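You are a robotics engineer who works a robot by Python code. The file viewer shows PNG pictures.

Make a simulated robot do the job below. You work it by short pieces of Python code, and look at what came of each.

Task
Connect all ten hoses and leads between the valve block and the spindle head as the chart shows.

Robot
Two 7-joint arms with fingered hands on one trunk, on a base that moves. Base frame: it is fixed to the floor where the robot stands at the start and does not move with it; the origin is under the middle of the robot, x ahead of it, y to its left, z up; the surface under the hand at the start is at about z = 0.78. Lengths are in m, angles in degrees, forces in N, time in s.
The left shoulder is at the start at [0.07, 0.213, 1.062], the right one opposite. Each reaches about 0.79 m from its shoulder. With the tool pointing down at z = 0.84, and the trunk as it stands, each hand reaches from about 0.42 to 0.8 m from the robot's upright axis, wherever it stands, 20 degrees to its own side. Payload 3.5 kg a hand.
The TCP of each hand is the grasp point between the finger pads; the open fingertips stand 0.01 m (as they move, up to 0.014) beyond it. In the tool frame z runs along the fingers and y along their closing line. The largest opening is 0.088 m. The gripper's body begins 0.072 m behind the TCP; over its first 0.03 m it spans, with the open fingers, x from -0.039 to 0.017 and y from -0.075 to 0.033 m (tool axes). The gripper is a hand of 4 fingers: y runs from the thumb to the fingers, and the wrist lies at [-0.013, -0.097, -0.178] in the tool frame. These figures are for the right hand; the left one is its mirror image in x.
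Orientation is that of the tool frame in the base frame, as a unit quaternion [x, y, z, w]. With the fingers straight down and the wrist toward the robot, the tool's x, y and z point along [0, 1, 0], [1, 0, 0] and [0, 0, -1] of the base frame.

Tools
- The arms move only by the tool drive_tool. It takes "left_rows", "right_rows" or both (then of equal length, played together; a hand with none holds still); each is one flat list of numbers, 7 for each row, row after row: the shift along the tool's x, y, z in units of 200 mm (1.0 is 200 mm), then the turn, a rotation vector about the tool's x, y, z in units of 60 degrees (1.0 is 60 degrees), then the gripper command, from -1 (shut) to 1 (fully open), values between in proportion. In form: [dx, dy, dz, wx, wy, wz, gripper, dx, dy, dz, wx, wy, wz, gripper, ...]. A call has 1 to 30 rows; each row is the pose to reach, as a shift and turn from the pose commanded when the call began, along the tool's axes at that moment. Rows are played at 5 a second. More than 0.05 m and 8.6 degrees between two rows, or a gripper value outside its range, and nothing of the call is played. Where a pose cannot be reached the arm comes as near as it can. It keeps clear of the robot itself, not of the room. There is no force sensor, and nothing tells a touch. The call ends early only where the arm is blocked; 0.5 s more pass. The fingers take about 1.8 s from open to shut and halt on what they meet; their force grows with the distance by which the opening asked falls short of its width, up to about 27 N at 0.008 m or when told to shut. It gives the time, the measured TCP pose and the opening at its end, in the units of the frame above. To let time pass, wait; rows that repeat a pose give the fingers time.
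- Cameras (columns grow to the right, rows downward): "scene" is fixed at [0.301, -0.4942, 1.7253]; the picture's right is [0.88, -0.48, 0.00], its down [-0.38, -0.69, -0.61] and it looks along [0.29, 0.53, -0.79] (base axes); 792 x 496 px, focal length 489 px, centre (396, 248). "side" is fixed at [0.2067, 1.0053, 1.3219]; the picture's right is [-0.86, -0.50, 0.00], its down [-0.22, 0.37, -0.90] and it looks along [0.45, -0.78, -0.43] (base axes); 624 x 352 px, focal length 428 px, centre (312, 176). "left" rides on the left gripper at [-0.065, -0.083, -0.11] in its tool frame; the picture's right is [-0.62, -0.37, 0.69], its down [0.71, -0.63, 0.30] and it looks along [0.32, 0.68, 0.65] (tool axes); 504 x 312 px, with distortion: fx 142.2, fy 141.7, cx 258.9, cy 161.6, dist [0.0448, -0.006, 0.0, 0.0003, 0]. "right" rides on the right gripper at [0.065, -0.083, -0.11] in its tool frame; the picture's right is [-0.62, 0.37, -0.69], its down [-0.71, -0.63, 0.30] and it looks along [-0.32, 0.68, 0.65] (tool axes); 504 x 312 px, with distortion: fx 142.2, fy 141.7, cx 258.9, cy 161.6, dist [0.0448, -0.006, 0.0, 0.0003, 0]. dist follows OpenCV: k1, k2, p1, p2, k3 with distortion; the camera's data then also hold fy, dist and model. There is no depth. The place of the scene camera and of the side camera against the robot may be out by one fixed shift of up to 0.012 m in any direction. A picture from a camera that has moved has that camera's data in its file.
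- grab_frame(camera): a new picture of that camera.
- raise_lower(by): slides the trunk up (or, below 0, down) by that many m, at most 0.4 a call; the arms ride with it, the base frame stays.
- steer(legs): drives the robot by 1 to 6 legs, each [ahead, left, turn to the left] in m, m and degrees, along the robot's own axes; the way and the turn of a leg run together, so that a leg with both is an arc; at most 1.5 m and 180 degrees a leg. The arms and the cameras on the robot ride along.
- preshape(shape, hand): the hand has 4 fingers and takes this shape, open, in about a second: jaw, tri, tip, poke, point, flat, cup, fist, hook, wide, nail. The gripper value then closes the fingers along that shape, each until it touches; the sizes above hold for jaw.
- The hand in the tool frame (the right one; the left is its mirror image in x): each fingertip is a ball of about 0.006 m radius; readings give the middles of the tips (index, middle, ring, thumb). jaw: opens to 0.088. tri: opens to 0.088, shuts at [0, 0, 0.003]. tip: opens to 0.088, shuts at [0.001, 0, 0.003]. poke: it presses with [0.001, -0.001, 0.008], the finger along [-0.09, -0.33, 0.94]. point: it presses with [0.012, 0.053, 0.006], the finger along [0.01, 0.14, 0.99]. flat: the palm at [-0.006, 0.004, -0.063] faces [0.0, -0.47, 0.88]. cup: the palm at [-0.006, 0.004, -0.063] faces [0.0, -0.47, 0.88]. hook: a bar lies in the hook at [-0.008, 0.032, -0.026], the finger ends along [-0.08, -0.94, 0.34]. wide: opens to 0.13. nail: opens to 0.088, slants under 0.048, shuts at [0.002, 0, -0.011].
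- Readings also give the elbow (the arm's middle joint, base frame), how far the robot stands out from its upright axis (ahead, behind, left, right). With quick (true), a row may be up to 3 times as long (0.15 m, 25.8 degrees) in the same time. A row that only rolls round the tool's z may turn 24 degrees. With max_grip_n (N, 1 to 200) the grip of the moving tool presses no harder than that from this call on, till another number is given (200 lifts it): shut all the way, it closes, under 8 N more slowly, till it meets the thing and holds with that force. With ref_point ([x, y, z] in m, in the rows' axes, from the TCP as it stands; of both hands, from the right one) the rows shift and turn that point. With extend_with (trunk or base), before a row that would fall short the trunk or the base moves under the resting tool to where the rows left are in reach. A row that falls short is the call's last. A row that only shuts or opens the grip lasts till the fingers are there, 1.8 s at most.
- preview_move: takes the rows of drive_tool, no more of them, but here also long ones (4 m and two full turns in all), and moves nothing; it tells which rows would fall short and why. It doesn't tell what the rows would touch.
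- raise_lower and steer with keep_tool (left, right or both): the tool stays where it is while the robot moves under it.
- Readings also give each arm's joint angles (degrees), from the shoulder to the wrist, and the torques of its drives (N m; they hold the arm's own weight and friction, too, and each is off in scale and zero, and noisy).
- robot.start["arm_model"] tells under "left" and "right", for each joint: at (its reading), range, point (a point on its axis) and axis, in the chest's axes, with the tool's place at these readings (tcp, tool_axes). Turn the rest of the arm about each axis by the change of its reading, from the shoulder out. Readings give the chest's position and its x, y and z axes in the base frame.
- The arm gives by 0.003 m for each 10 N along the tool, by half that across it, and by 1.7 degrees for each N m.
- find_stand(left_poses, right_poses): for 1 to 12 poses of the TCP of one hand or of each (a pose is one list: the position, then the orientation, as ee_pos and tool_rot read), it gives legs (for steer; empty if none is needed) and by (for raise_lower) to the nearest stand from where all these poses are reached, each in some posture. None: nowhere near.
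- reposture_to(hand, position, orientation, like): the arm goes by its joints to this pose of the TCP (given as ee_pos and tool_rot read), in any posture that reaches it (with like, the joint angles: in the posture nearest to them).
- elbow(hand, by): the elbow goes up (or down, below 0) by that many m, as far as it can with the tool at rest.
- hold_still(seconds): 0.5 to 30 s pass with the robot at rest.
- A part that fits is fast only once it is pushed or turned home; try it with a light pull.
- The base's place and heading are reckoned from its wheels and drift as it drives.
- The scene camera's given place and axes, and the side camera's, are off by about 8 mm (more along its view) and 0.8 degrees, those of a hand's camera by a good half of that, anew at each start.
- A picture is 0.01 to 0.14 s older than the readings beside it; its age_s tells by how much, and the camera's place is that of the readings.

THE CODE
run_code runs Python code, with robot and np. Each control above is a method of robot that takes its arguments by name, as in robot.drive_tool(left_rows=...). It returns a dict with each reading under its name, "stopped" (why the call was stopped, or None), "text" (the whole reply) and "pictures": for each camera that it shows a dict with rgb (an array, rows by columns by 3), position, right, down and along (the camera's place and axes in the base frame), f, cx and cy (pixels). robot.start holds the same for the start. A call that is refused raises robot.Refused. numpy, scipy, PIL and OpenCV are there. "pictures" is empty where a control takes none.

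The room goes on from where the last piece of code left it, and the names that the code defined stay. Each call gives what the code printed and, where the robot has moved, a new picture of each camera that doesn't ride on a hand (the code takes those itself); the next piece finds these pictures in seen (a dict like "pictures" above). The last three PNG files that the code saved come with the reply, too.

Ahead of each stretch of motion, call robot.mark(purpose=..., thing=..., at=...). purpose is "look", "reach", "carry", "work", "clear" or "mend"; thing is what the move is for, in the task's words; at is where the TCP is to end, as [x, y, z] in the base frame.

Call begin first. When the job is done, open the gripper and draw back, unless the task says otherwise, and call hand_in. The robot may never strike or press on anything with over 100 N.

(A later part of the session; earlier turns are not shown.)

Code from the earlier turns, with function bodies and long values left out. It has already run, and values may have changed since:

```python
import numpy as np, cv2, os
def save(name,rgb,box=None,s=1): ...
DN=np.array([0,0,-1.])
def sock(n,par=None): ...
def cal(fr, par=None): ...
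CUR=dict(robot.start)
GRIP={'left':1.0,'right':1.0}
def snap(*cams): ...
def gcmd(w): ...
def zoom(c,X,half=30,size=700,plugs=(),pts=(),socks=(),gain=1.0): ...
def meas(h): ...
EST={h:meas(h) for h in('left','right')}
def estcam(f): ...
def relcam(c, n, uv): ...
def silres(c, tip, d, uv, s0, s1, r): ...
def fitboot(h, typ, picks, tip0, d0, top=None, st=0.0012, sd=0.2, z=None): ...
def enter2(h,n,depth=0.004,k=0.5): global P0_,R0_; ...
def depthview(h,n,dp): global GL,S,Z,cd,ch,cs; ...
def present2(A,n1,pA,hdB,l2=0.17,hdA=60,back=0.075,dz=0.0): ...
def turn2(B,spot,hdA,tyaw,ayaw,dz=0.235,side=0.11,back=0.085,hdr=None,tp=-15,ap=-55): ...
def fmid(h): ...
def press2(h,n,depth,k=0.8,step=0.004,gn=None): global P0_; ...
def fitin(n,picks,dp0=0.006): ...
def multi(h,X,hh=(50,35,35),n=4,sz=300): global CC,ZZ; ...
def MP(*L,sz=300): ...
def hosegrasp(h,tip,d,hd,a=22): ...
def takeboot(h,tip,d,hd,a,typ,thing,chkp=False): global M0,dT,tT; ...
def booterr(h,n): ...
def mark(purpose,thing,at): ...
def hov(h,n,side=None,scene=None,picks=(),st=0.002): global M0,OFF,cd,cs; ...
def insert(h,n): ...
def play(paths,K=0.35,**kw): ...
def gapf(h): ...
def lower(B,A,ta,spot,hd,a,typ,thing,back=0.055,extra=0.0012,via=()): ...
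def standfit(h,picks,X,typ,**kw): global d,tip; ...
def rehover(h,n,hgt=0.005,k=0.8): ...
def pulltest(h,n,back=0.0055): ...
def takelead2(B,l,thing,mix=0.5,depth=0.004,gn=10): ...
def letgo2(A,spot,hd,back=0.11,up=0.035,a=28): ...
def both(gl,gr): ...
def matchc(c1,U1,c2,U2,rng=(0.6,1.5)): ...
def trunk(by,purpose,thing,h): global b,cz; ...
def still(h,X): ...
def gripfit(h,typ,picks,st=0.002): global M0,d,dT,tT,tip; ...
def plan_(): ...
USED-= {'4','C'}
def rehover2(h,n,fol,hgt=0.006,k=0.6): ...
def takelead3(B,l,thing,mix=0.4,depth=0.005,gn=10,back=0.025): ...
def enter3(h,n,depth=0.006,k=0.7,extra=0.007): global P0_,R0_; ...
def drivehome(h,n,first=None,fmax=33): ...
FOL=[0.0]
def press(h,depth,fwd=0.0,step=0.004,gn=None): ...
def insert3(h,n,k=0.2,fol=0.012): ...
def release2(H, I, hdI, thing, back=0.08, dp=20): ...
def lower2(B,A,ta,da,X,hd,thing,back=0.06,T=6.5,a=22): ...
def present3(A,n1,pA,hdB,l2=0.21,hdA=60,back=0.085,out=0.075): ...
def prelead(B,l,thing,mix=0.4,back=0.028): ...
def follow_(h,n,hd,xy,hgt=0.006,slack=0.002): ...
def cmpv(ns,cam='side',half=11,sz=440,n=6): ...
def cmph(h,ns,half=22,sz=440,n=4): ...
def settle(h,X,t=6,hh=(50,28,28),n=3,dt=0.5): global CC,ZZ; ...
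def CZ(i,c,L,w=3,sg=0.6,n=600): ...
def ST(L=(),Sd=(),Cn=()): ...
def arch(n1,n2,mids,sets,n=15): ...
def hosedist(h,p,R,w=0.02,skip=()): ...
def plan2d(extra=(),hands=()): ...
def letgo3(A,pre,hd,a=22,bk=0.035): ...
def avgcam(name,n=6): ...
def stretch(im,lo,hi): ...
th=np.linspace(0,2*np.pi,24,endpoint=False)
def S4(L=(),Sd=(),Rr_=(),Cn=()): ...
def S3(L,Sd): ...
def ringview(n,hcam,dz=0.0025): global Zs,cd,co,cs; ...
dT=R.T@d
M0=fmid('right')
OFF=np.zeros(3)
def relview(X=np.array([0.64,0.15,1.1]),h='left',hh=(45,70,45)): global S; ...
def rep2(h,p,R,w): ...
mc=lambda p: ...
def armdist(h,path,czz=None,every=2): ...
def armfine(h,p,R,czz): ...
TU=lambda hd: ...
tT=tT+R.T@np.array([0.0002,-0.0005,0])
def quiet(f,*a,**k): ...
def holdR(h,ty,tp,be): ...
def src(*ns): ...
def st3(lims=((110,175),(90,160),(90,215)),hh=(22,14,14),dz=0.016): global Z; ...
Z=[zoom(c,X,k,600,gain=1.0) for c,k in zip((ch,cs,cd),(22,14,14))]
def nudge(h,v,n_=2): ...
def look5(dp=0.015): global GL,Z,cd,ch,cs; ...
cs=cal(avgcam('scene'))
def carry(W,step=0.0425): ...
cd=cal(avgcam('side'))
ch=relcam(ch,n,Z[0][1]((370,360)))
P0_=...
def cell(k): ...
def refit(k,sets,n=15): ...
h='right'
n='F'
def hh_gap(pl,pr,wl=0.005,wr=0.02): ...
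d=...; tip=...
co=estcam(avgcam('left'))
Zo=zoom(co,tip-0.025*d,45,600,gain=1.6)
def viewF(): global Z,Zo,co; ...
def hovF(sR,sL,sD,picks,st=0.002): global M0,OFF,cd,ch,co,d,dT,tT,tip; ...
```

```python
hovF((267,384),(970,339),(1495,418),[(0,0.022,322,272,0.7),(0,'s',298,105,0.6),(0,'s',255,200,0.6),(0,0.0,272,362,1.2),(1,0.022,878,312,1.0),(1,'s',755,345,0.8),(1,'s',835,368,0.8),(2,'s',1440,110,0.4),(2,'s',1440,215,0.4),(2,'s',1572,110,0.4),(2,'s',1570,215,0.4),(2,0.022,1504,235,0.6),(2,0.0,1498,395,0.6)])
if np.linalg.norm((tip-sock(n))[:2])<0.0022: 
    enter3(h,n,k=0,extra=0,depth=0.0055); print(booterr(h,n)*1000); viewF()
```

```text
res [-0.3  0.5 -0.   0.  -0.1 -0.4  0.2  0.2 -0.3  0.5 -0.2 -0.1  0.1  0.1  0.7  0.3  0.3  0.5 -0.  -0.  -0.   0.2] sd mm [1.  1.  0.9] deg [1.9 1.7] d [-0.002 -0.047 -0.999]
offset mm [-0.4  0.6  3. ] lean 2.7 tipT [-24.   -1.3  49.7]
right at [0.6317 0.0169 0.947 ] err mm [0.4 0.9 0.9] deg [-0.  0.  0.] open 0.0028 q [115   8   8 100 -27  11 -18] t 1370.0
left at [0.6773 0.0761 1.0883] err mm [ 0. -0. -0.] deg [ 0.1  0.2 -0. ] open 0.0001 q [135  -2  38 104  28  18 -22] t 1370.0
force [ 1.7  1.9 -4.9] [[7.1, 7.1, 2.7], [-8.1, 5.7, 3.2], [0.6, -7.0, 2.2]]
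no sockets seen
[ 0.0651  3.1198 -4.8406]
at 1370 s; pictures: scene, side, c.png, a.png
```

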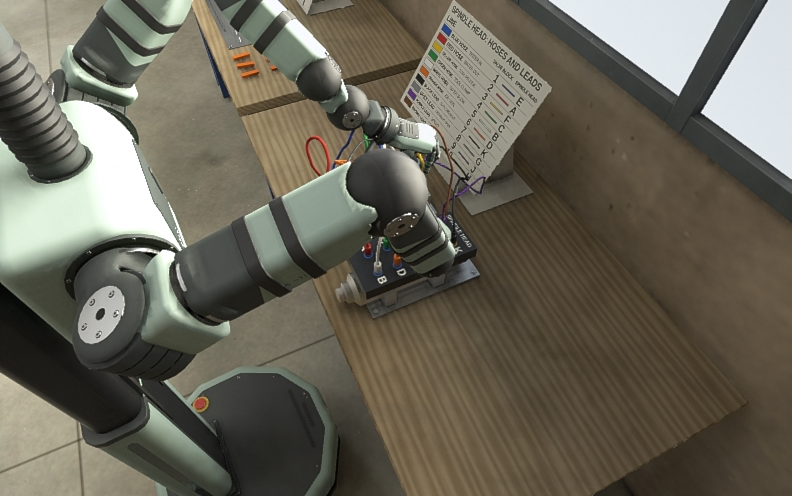

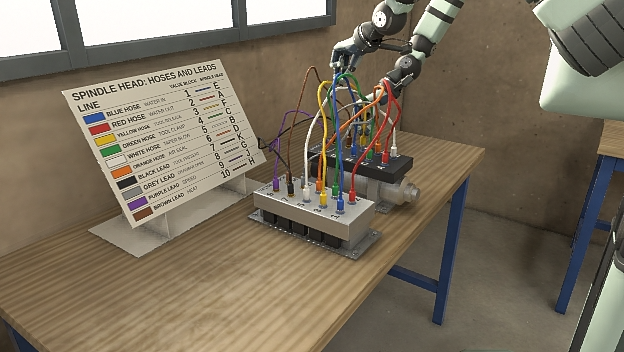

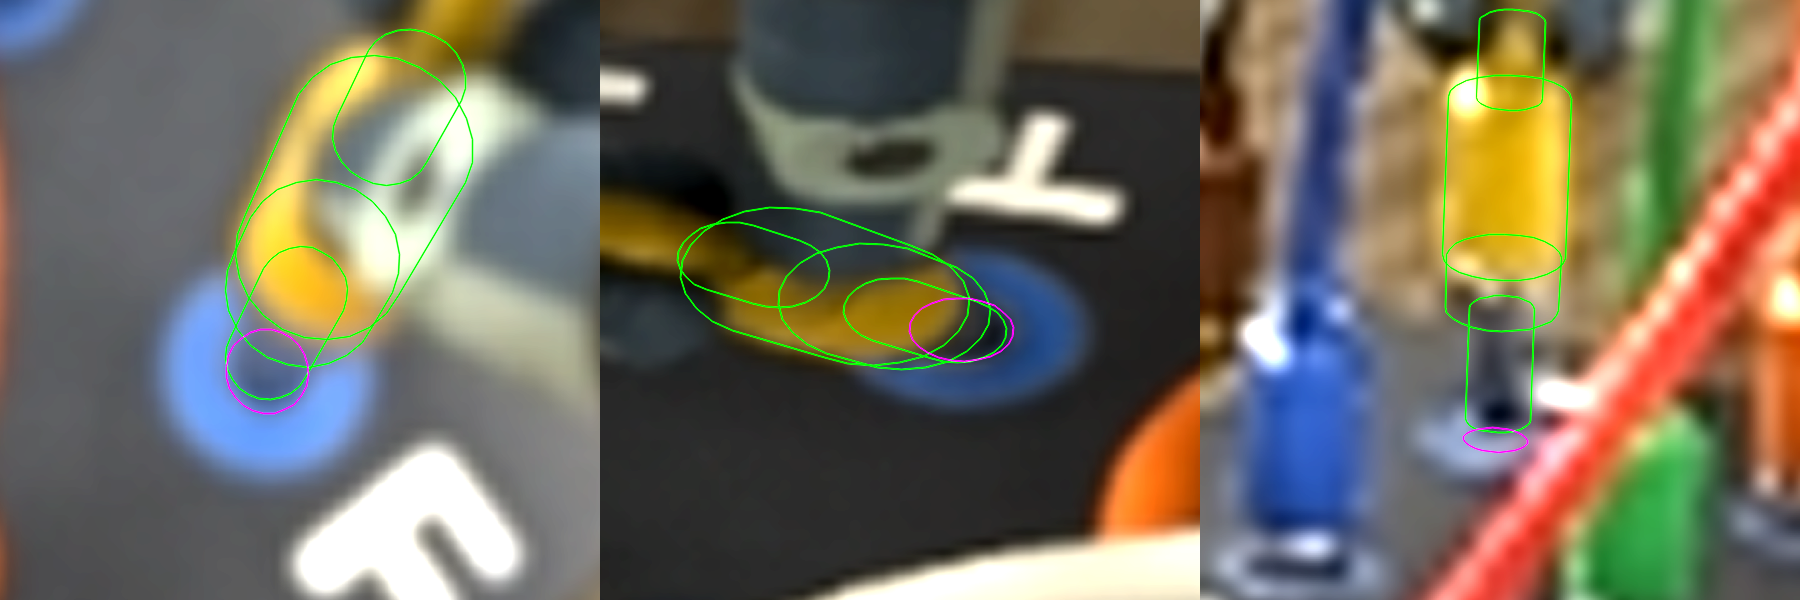

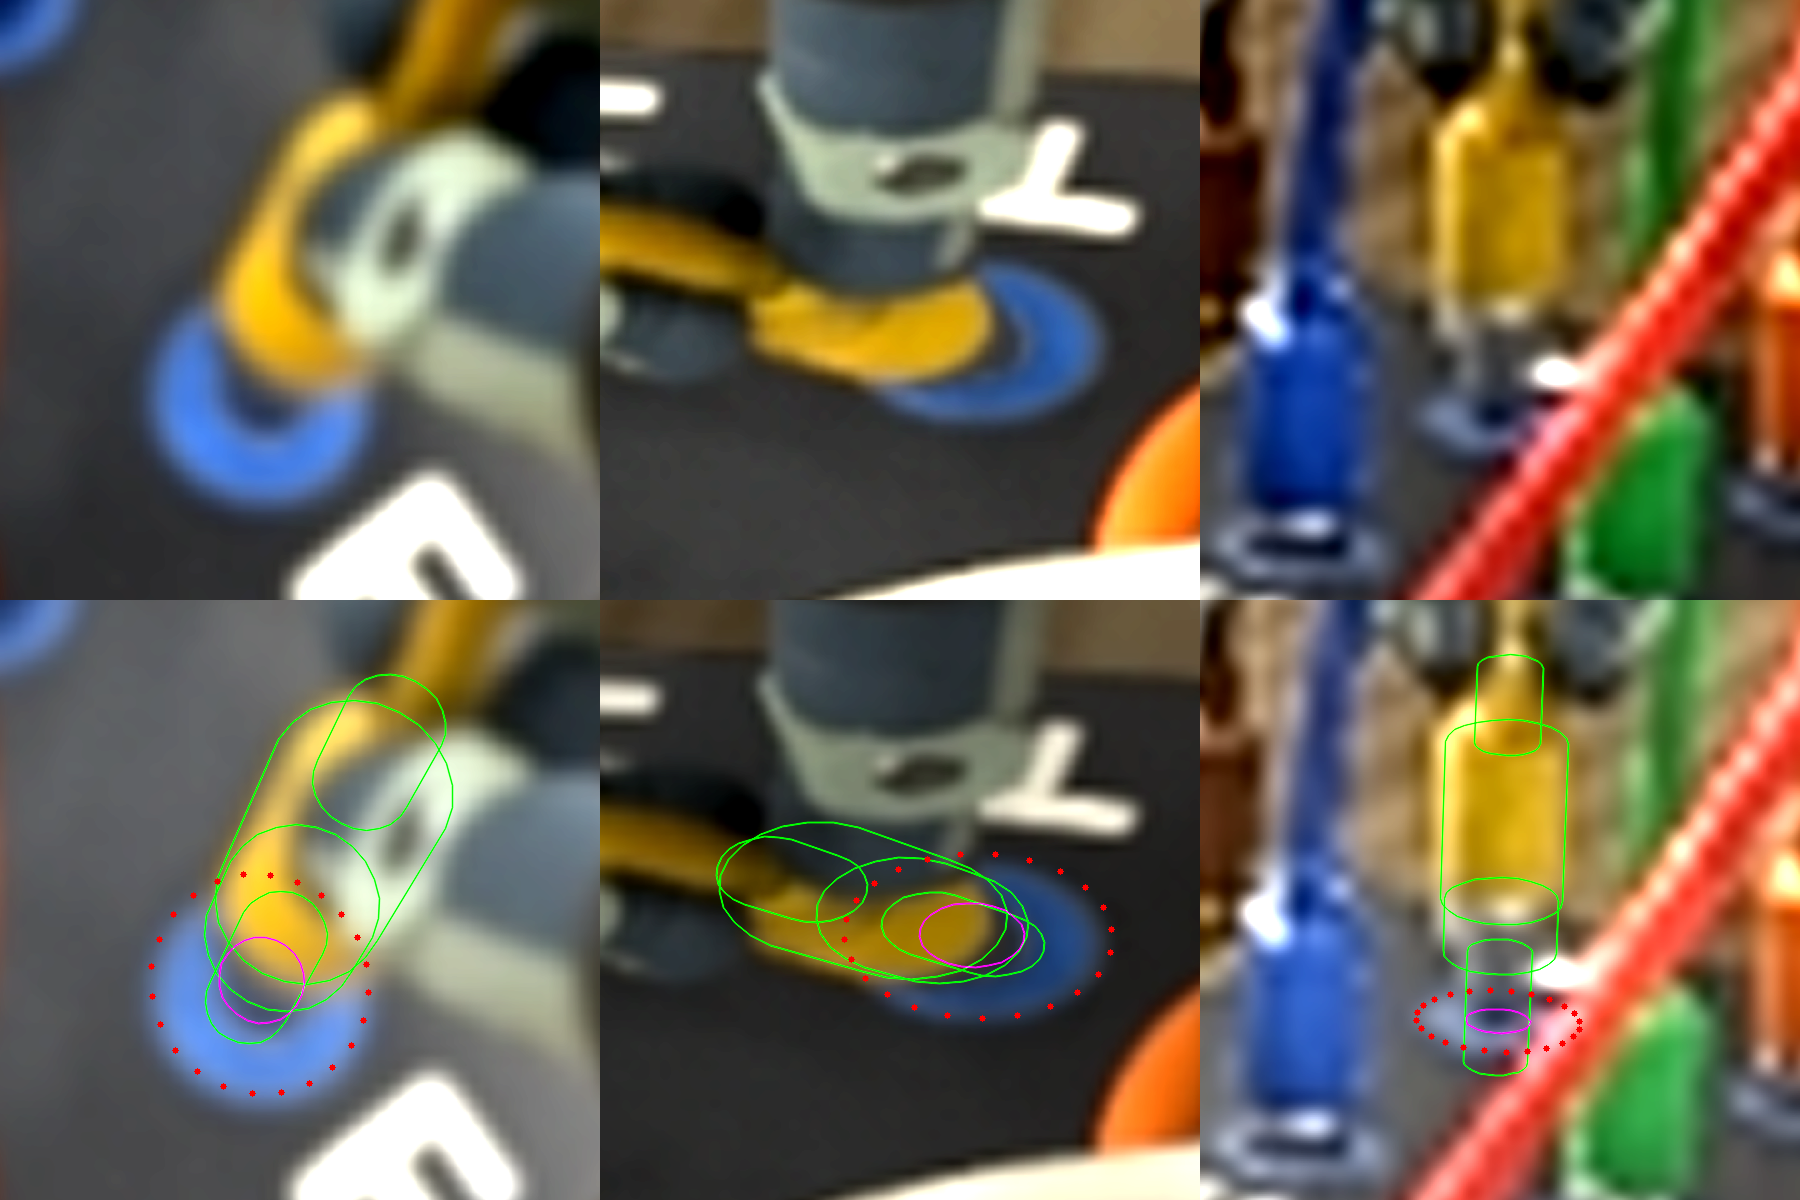

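```python
def lookF(dp=0.015):
    global co,cd,ch
    ch=estcam(avgcam('right')); co=estcam(avgcam('left')); cd=cal(avgcam('side')); X=sock('F')+[0,0,0.014]
    top=np.hstack([stretch(zoom(c,X,k,600)[0],*l) for c,k,l in zip((ch,co,cd),(22,30,14),((30,150),(10,110),(30,170)))])
    bot=np.hstack([stretch(zoom(c,X,k,600,plugs=[(sock('F')-[0,0,dp],DN,'hose')],socks=['F'])[0],10,150) for c,k in zip((ch,co,cd),(22,30,14))])
    save('a.png',np.vstack([top,bot]))
FOL[0]=0.010; F,e=press2(h,n,0.019,k=1.0,step=0.005); lookF(0.011)
```

```text
cmd 19 force [  0.3   0.7 -12.8] depth [-1.2 -0.3 12.6] open 0.002 [[7.1, 7.1, 2.7], [-8.1, 5.8, 2.4], [0.6, -7.0, 2.2]] t 1371.2
   boot off / tip depth mm [  0.9  -0.5 -12.6]
at 1371 s; pictures: scene, side, a.png
```

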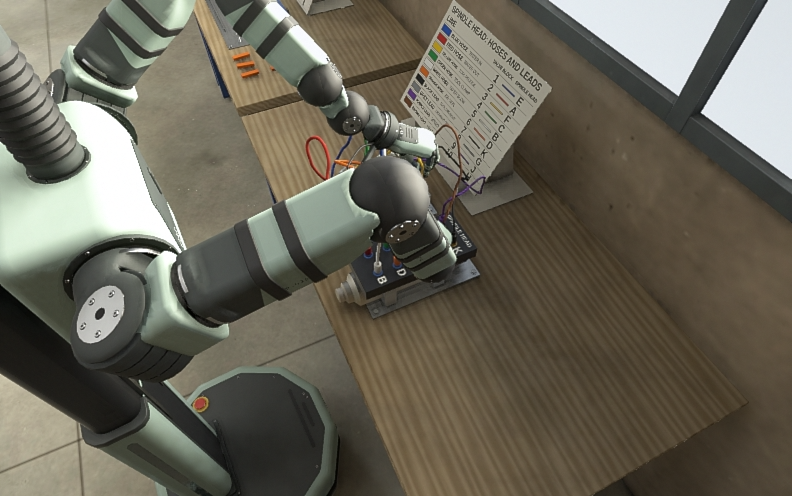

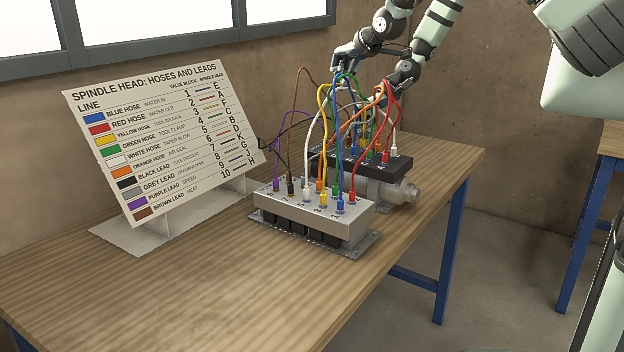

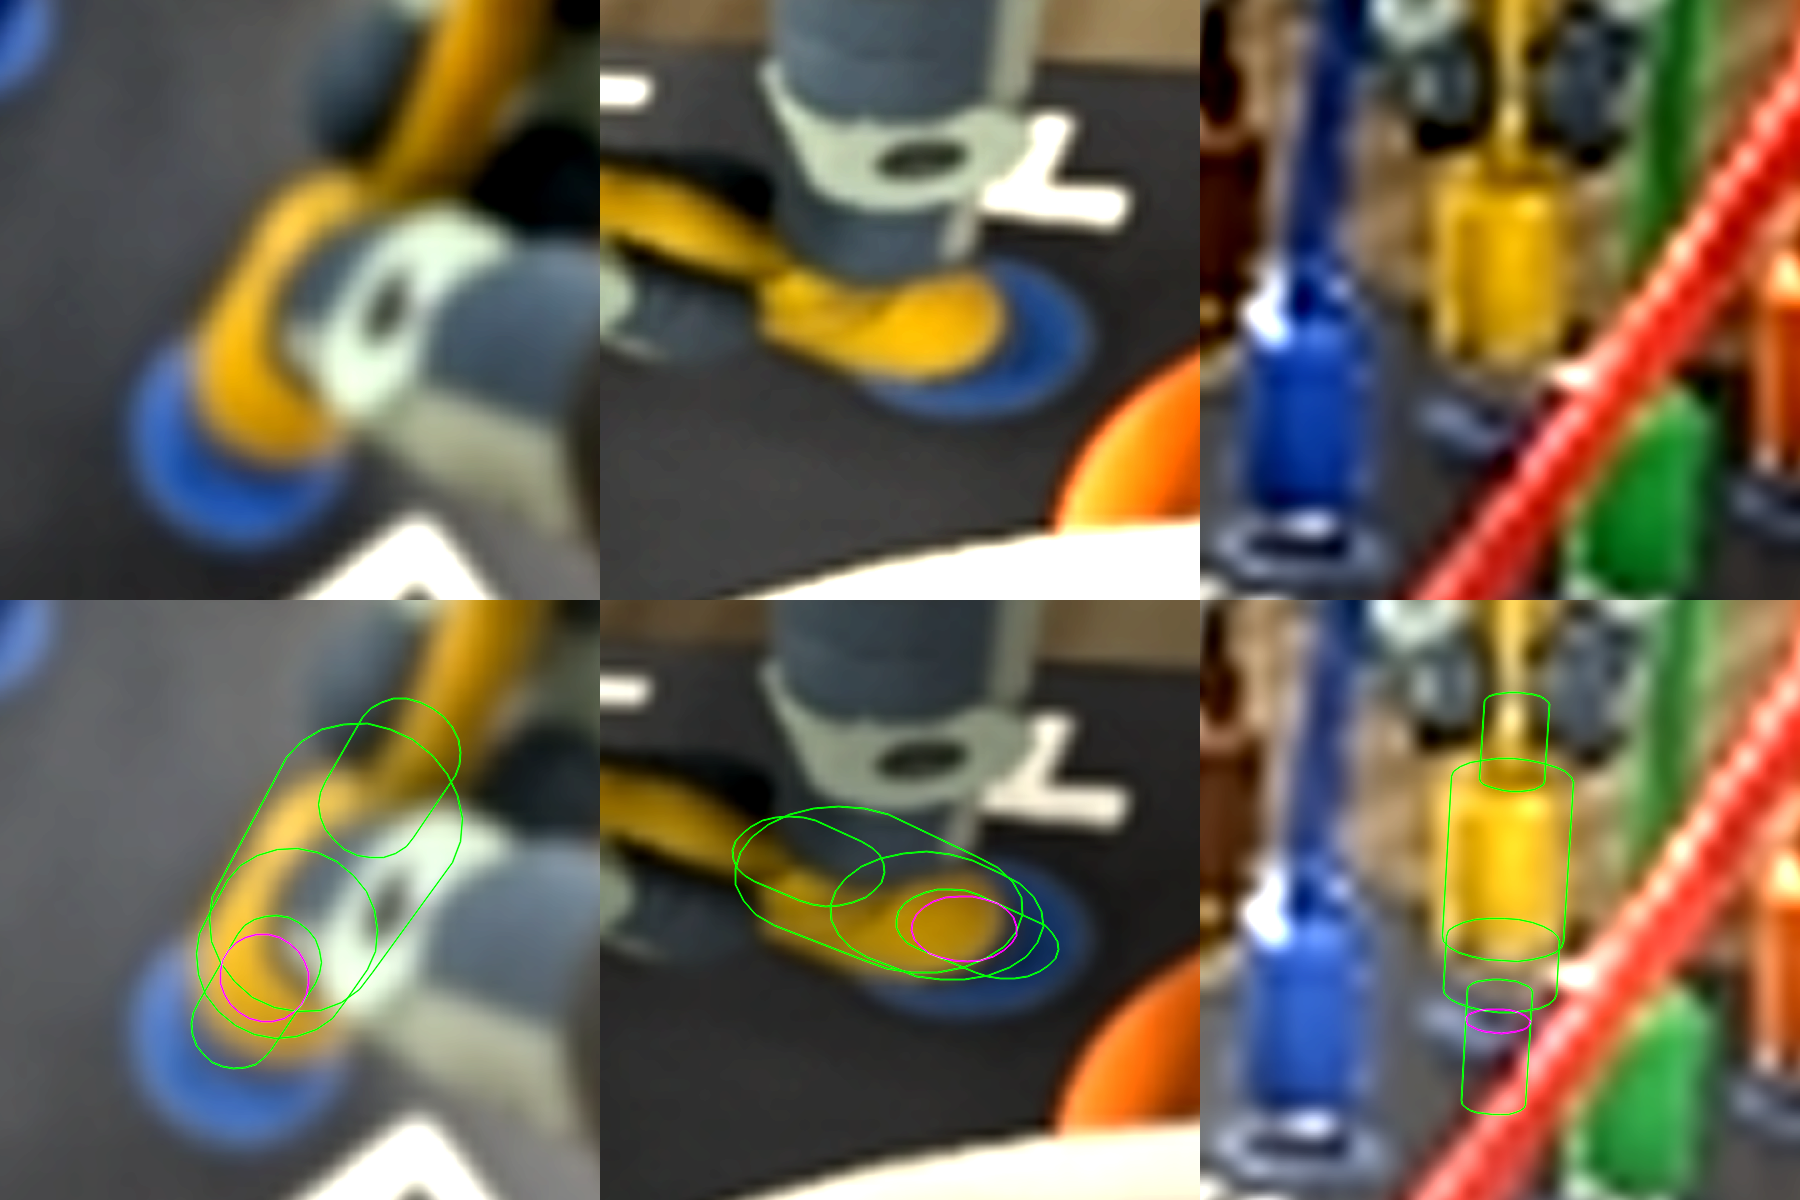

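```python
F,e=press2(h,n,0.027,k=0.8,step=0.005); lookF(0.015)
```

```text
cmd 27 force [ -0.9   1.1 -16.5] depth [-3.6 -0.8 19.6] open 0.0024 [[7.1, 7.1, 2.7], [-6.7, 3.6, 0.7], [2.0, -8.3, 3.2]] t 1372.1
   boot off / tip depth mm [  1.2   0.8 -19.2]
at 1372 s; pictures: scene, side, a.png
```

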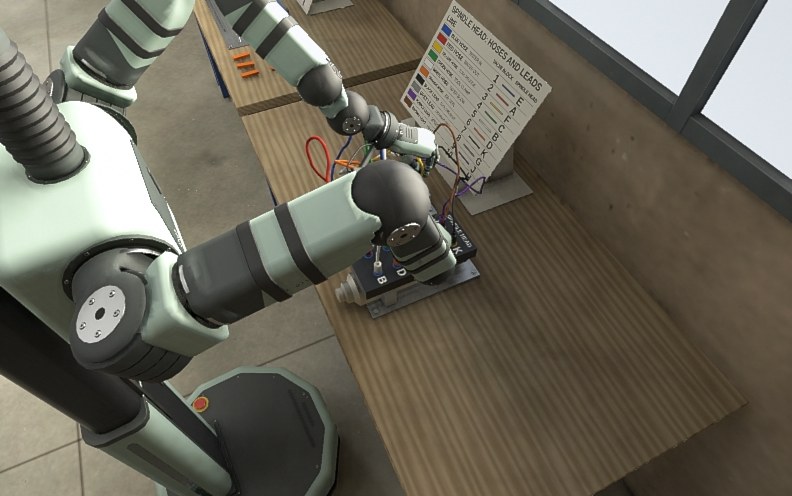

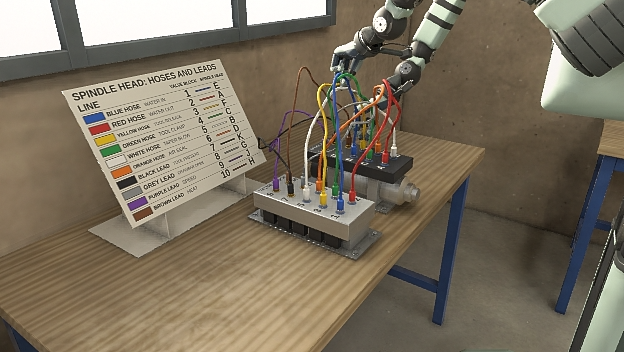

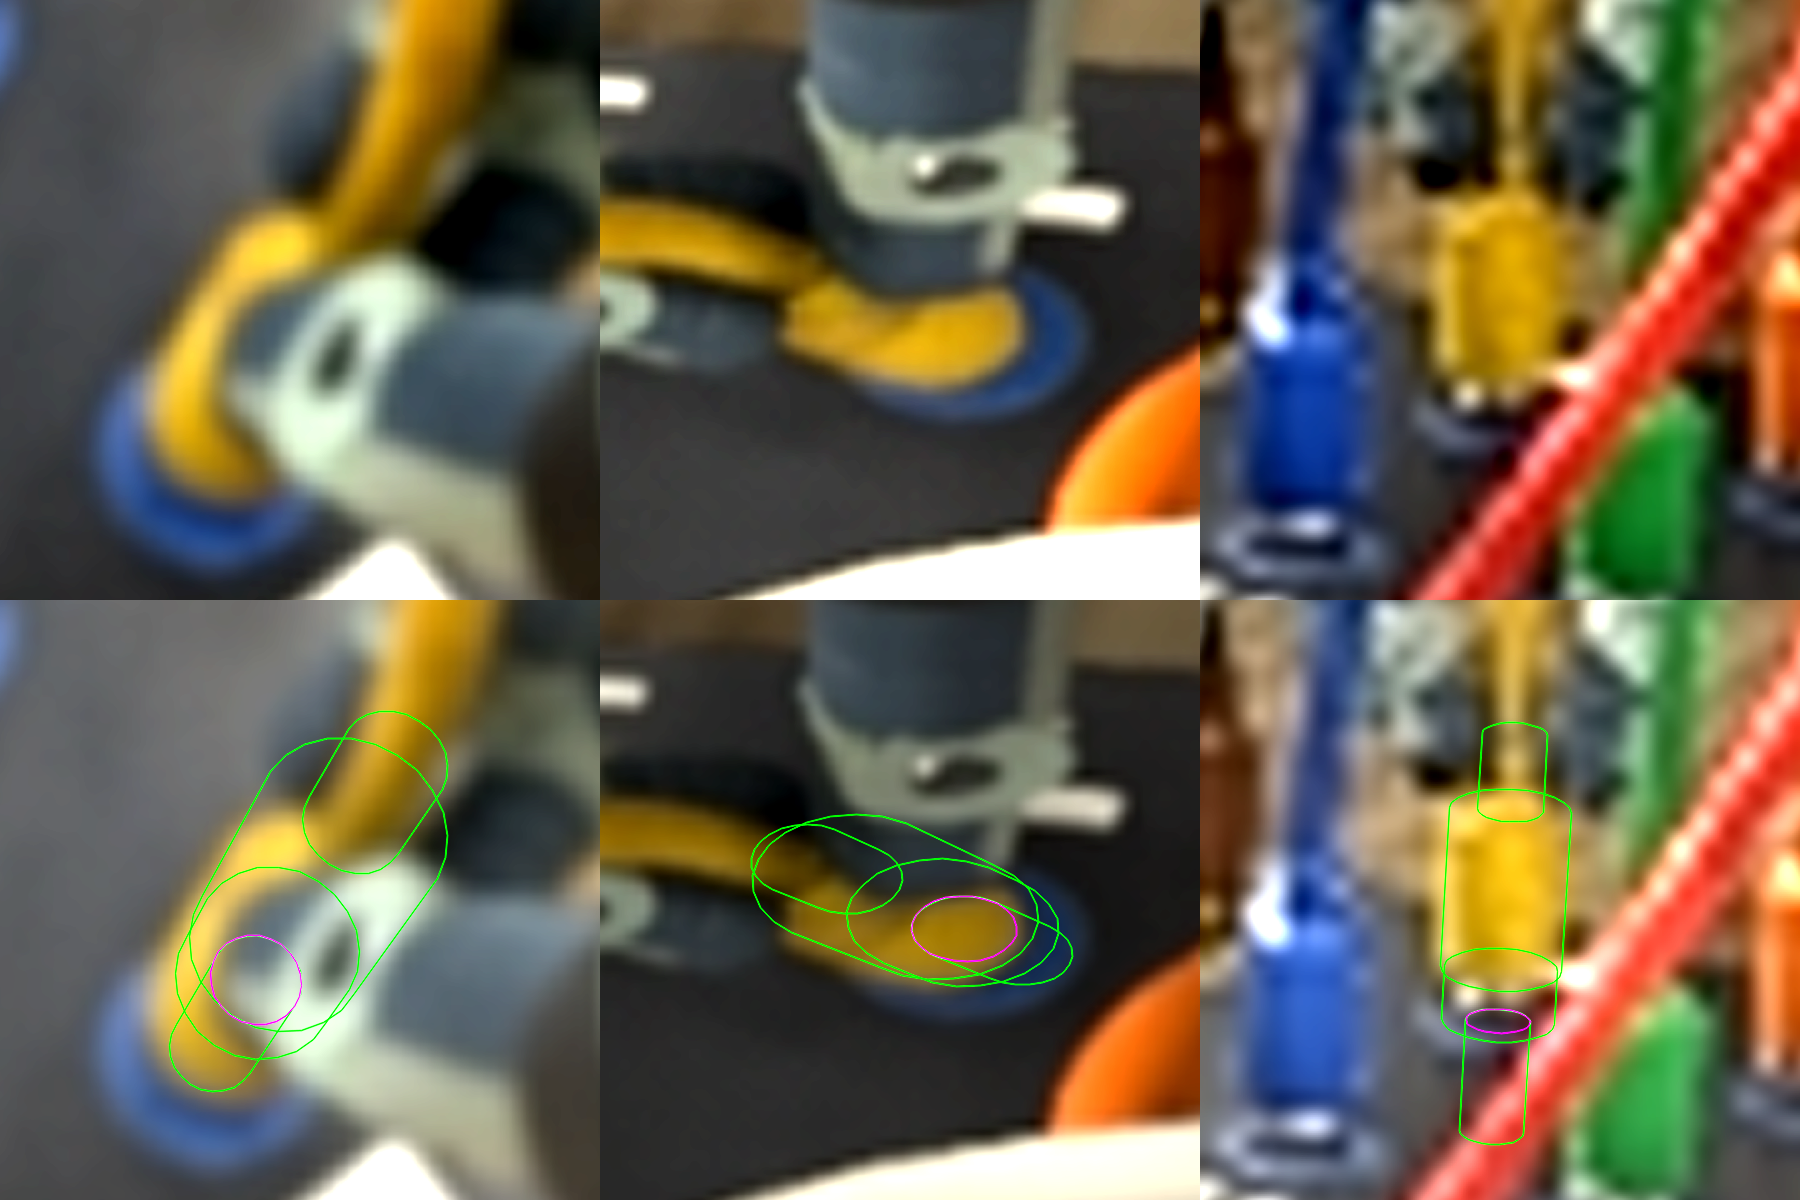

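```python
F,e=press2(h,n,0.031,k=0.8,step=0.006); cdA=cal(avgcam('side'))
P0_=P0_+np.array([0.004,0.0008,0]); mark('work','light pull on yellow hose plug',meas(h)[0]+[0,0,0.006]); pulltest(h,n,back=0.0085)
cdB=cal(avgcam('side')); X=sock('F')+[0,0,0.014]; lookF(0.015)
save('b.png',np.hstack([stretch(zoom(c,X,14,600)[0],30,170) for c in (cdA,cdB)]))
```

```text
cmd 31 force [ -0.9   0.7 -19.8] depth [-2.8 -0.8 20.4] open 0.0024 [[7.6, 6.6, 3.4], [-6.9, 3.3, -0.8], [2.0, -7.6, 3.0]] t 1372.9
   boot off / tip depth mm [ -0.3   0.2 -19.7]
cmd 11 force [1.2 0.6 2.1] depth [ 0.2  0.3 11.5] open 0.0001 [[7.6, 6.6, 3.4], [-7.6, 5.4, 2.8], [-1.0, -8.1, 3.3]] t 1374.7
[  1.213   -0.9037 -12.4786]
at 1375 s; pictures: scene, side, a.png, b.png
```

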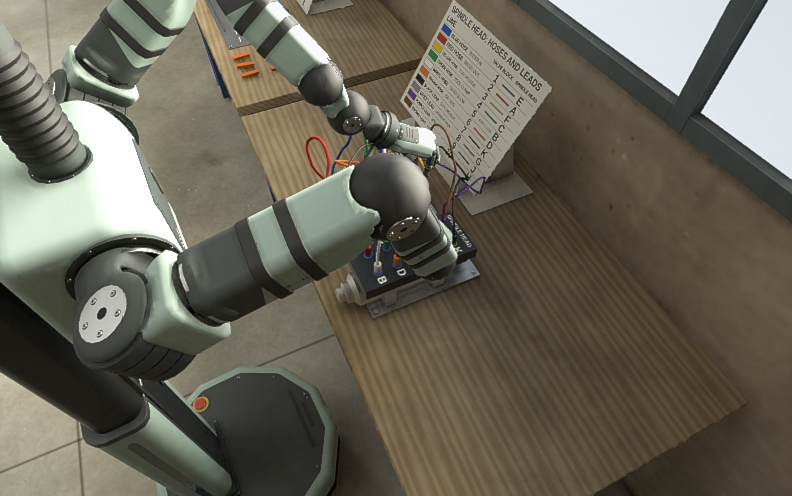

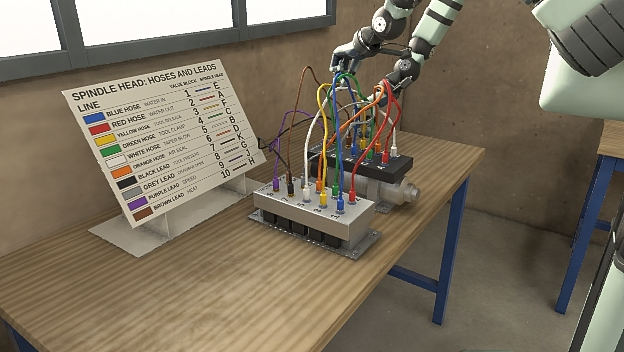

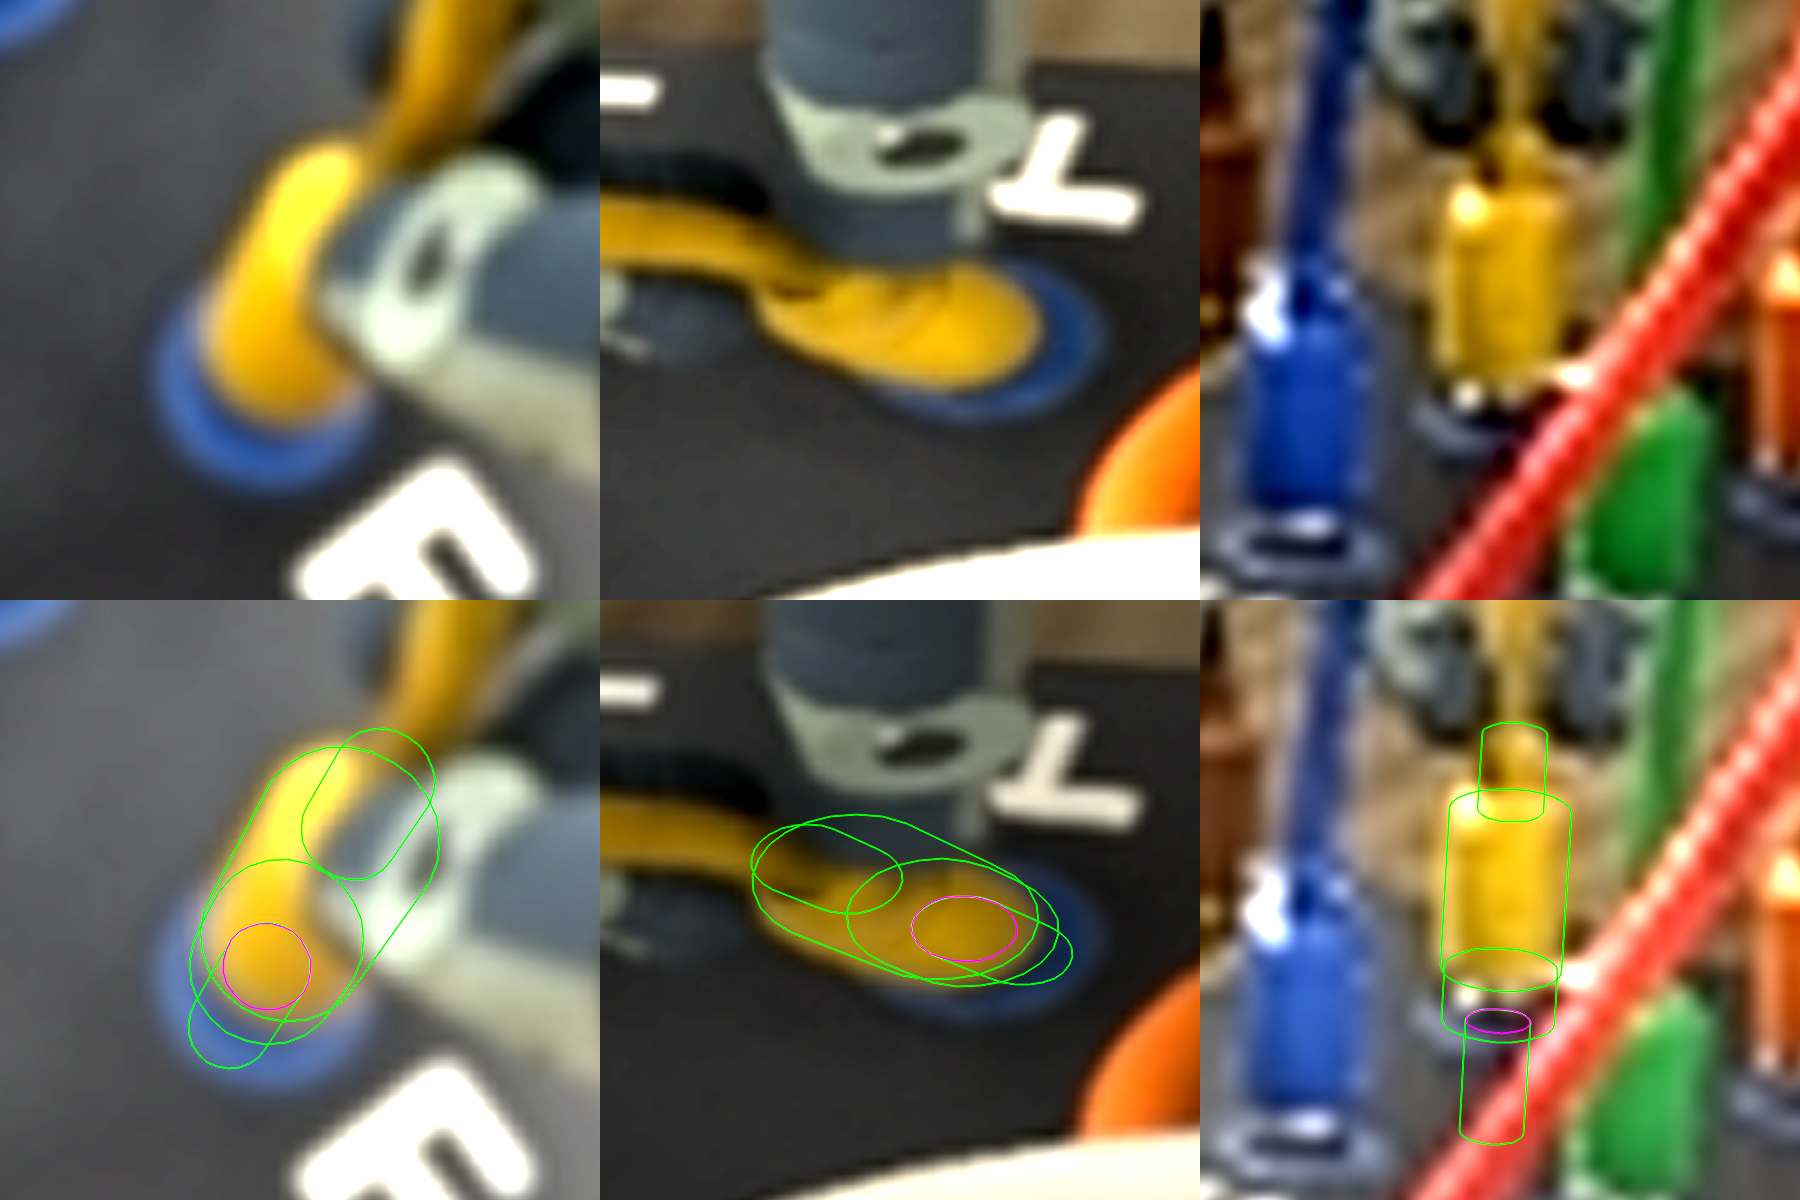

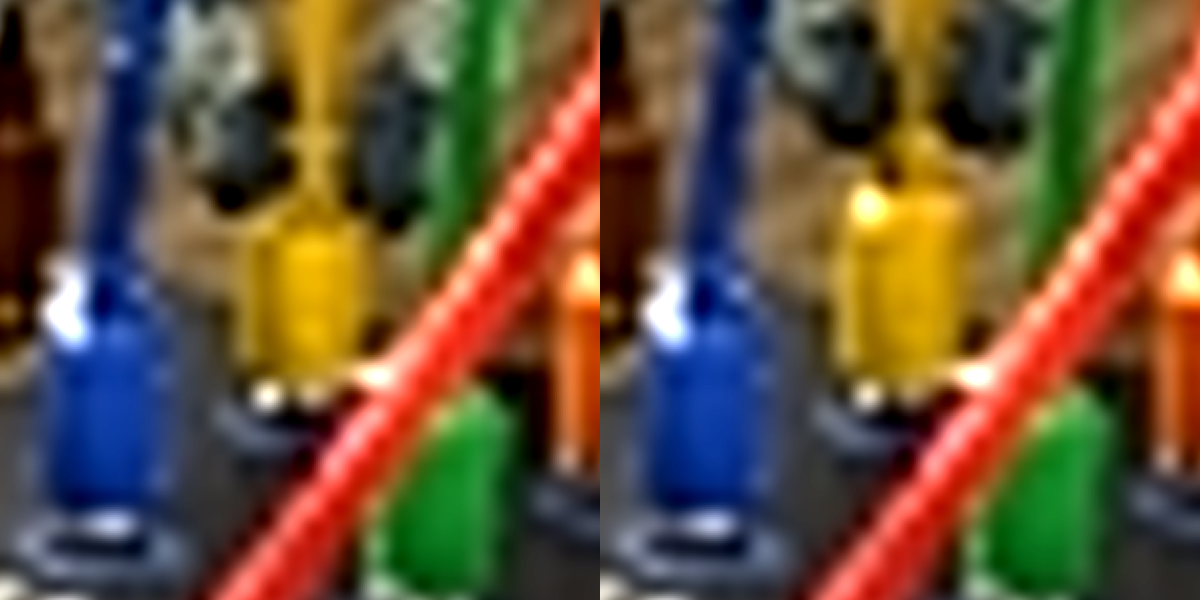

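```python
USED.add('F'); S=snap(); p,R=EST['left']; print(p,R.round(2),CUR['left_fingertips'])
for w in (0.005,0.04):
    for dz in (0,0.02,0.04,0.08): print(w,dz,hosedist('left',p-dz*R[:,2],R,w)[:3])
X=np.array([0.69,0.07,1.06]); save('a.png',np.vstack([np.hstack([zoom(cal(S['side']),X,55,800,gain=1.3)[0],zoom(cal(S['scene']),X,60,800,gain=1.3)[0]]),np.hstack([zoom(estcam(S['left']),X,130,800,gain=1.6)[0],zoom(estcam(S['right']),np.array([0.67,0.04,1.0]),130,800,gain=1.3)[0]])]))
```

```text
[0.6772 0.0761 1.0784] [[ 0.45  0.84  0.3 ]
 [ 0.85 -0.51  0.13]
 [ 0.26  0.2  -0.95]] [[-0.009, 0.0006, 0.0033], [0.0058, 0.0019, 0.0041], [0.0206, -0.004, -0.0551], [-0.0012, -0.0067, 0.0026]]
0.005 0 [(0.027, 'brown', 'ringA'), (0.033, 'white', 'th2'), (0.041, 'blue', 'th2')]
0.005 0.02 [(0.041, 'brown', 'mid'), (0.041, 'white', 'th1'), (0.05, 'blue', 'th1')]
0.005 0.04 [(0.051, 'brown', 'mid'), (0.052, 'white', 'th1'), (0.057, 'blue', 'th1')]
0.005 0.08 [(0.078, 'blue', 'th1'), (0.079, 'brown', 'mid'), (0.081, 'orange', 'th1')]
0.04 0 [(0.02, 'brown', 'mid'), (0.023, 'white', 'th1'), (0.035, 'blue', 'th1')]
0.04 0.02 [(0.028, 'brown', 'mid'), (0.031, 'white', 'th1'), (0.04, 'blue', 'th1')]
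0.04 0.04 [(0.041, 'brown', 'mid'), (0.043, 'white', 'th'), (0.048, 'blue', 'th1')]
0.04 0.08 [(0.07, 'blue', 'th'), (0.071, 'white', 'th'), (0.072, 'orange', 'th1')]
at 1375 s; pictures: a.png
```

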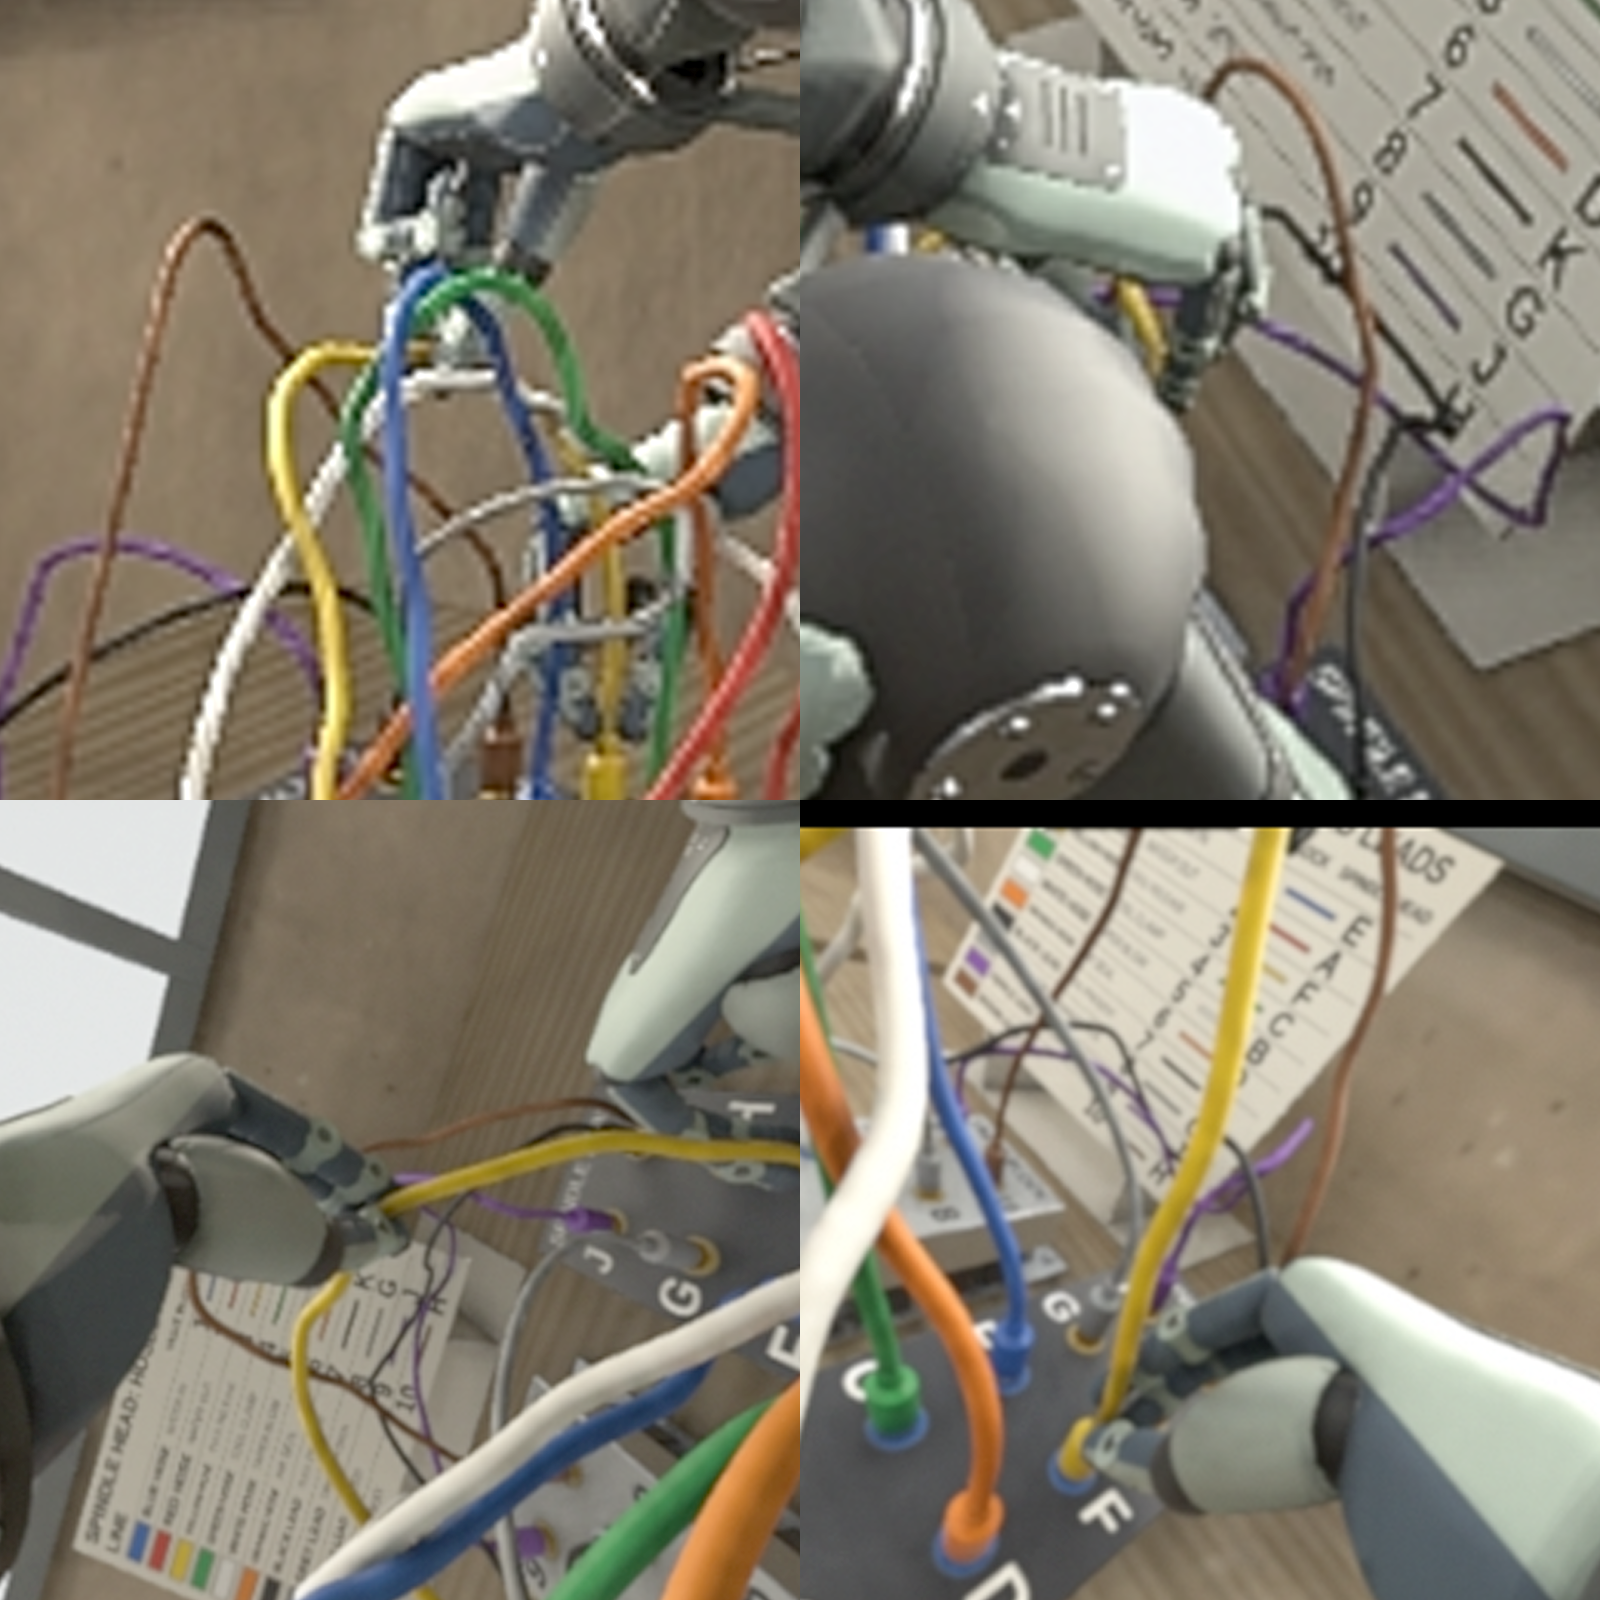

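```python
mark('clear','yellow hose',EST['left'][0])
play({'left':[(EST['left'][0],EST['left'][1],g) for g in (gcmd(0.017),gcmd(0.034),gcmd(0.05))],'right':[(EST['right'][0]-[0,0,0.002],EST['right'][1],GRIP['right'])]*3},K=0); print(CUR['left_fingertips'])
relview(np.array([0.68,0.08,1.07]),'left',hh=(45,80,45))
```

```text
left at [0.6773 0.0761 1.0793] err mm [ 0.1 -0.   1. ] deg [ 0.1  0.1 -0. ] open 0.0484 q [133  -2  37 104  27  19 -22] t 1377.0
right at [0.6342 0.013  0.9396] err mm [ 0.6 -0.6  0.8] deg [-0.   0.1  0.1] open 0.001 q [114   8   8  98 -28  10 -18] t 1377.0
[[-0.0072, 0.0296, 0.0031], [0.0073, 0.031, 0.0028], [0.0218, -0.0065, -0.0465], [0.0014, -0.0316, 0.0018]]
at 1377 s; pictures: scene, side, a.png
```

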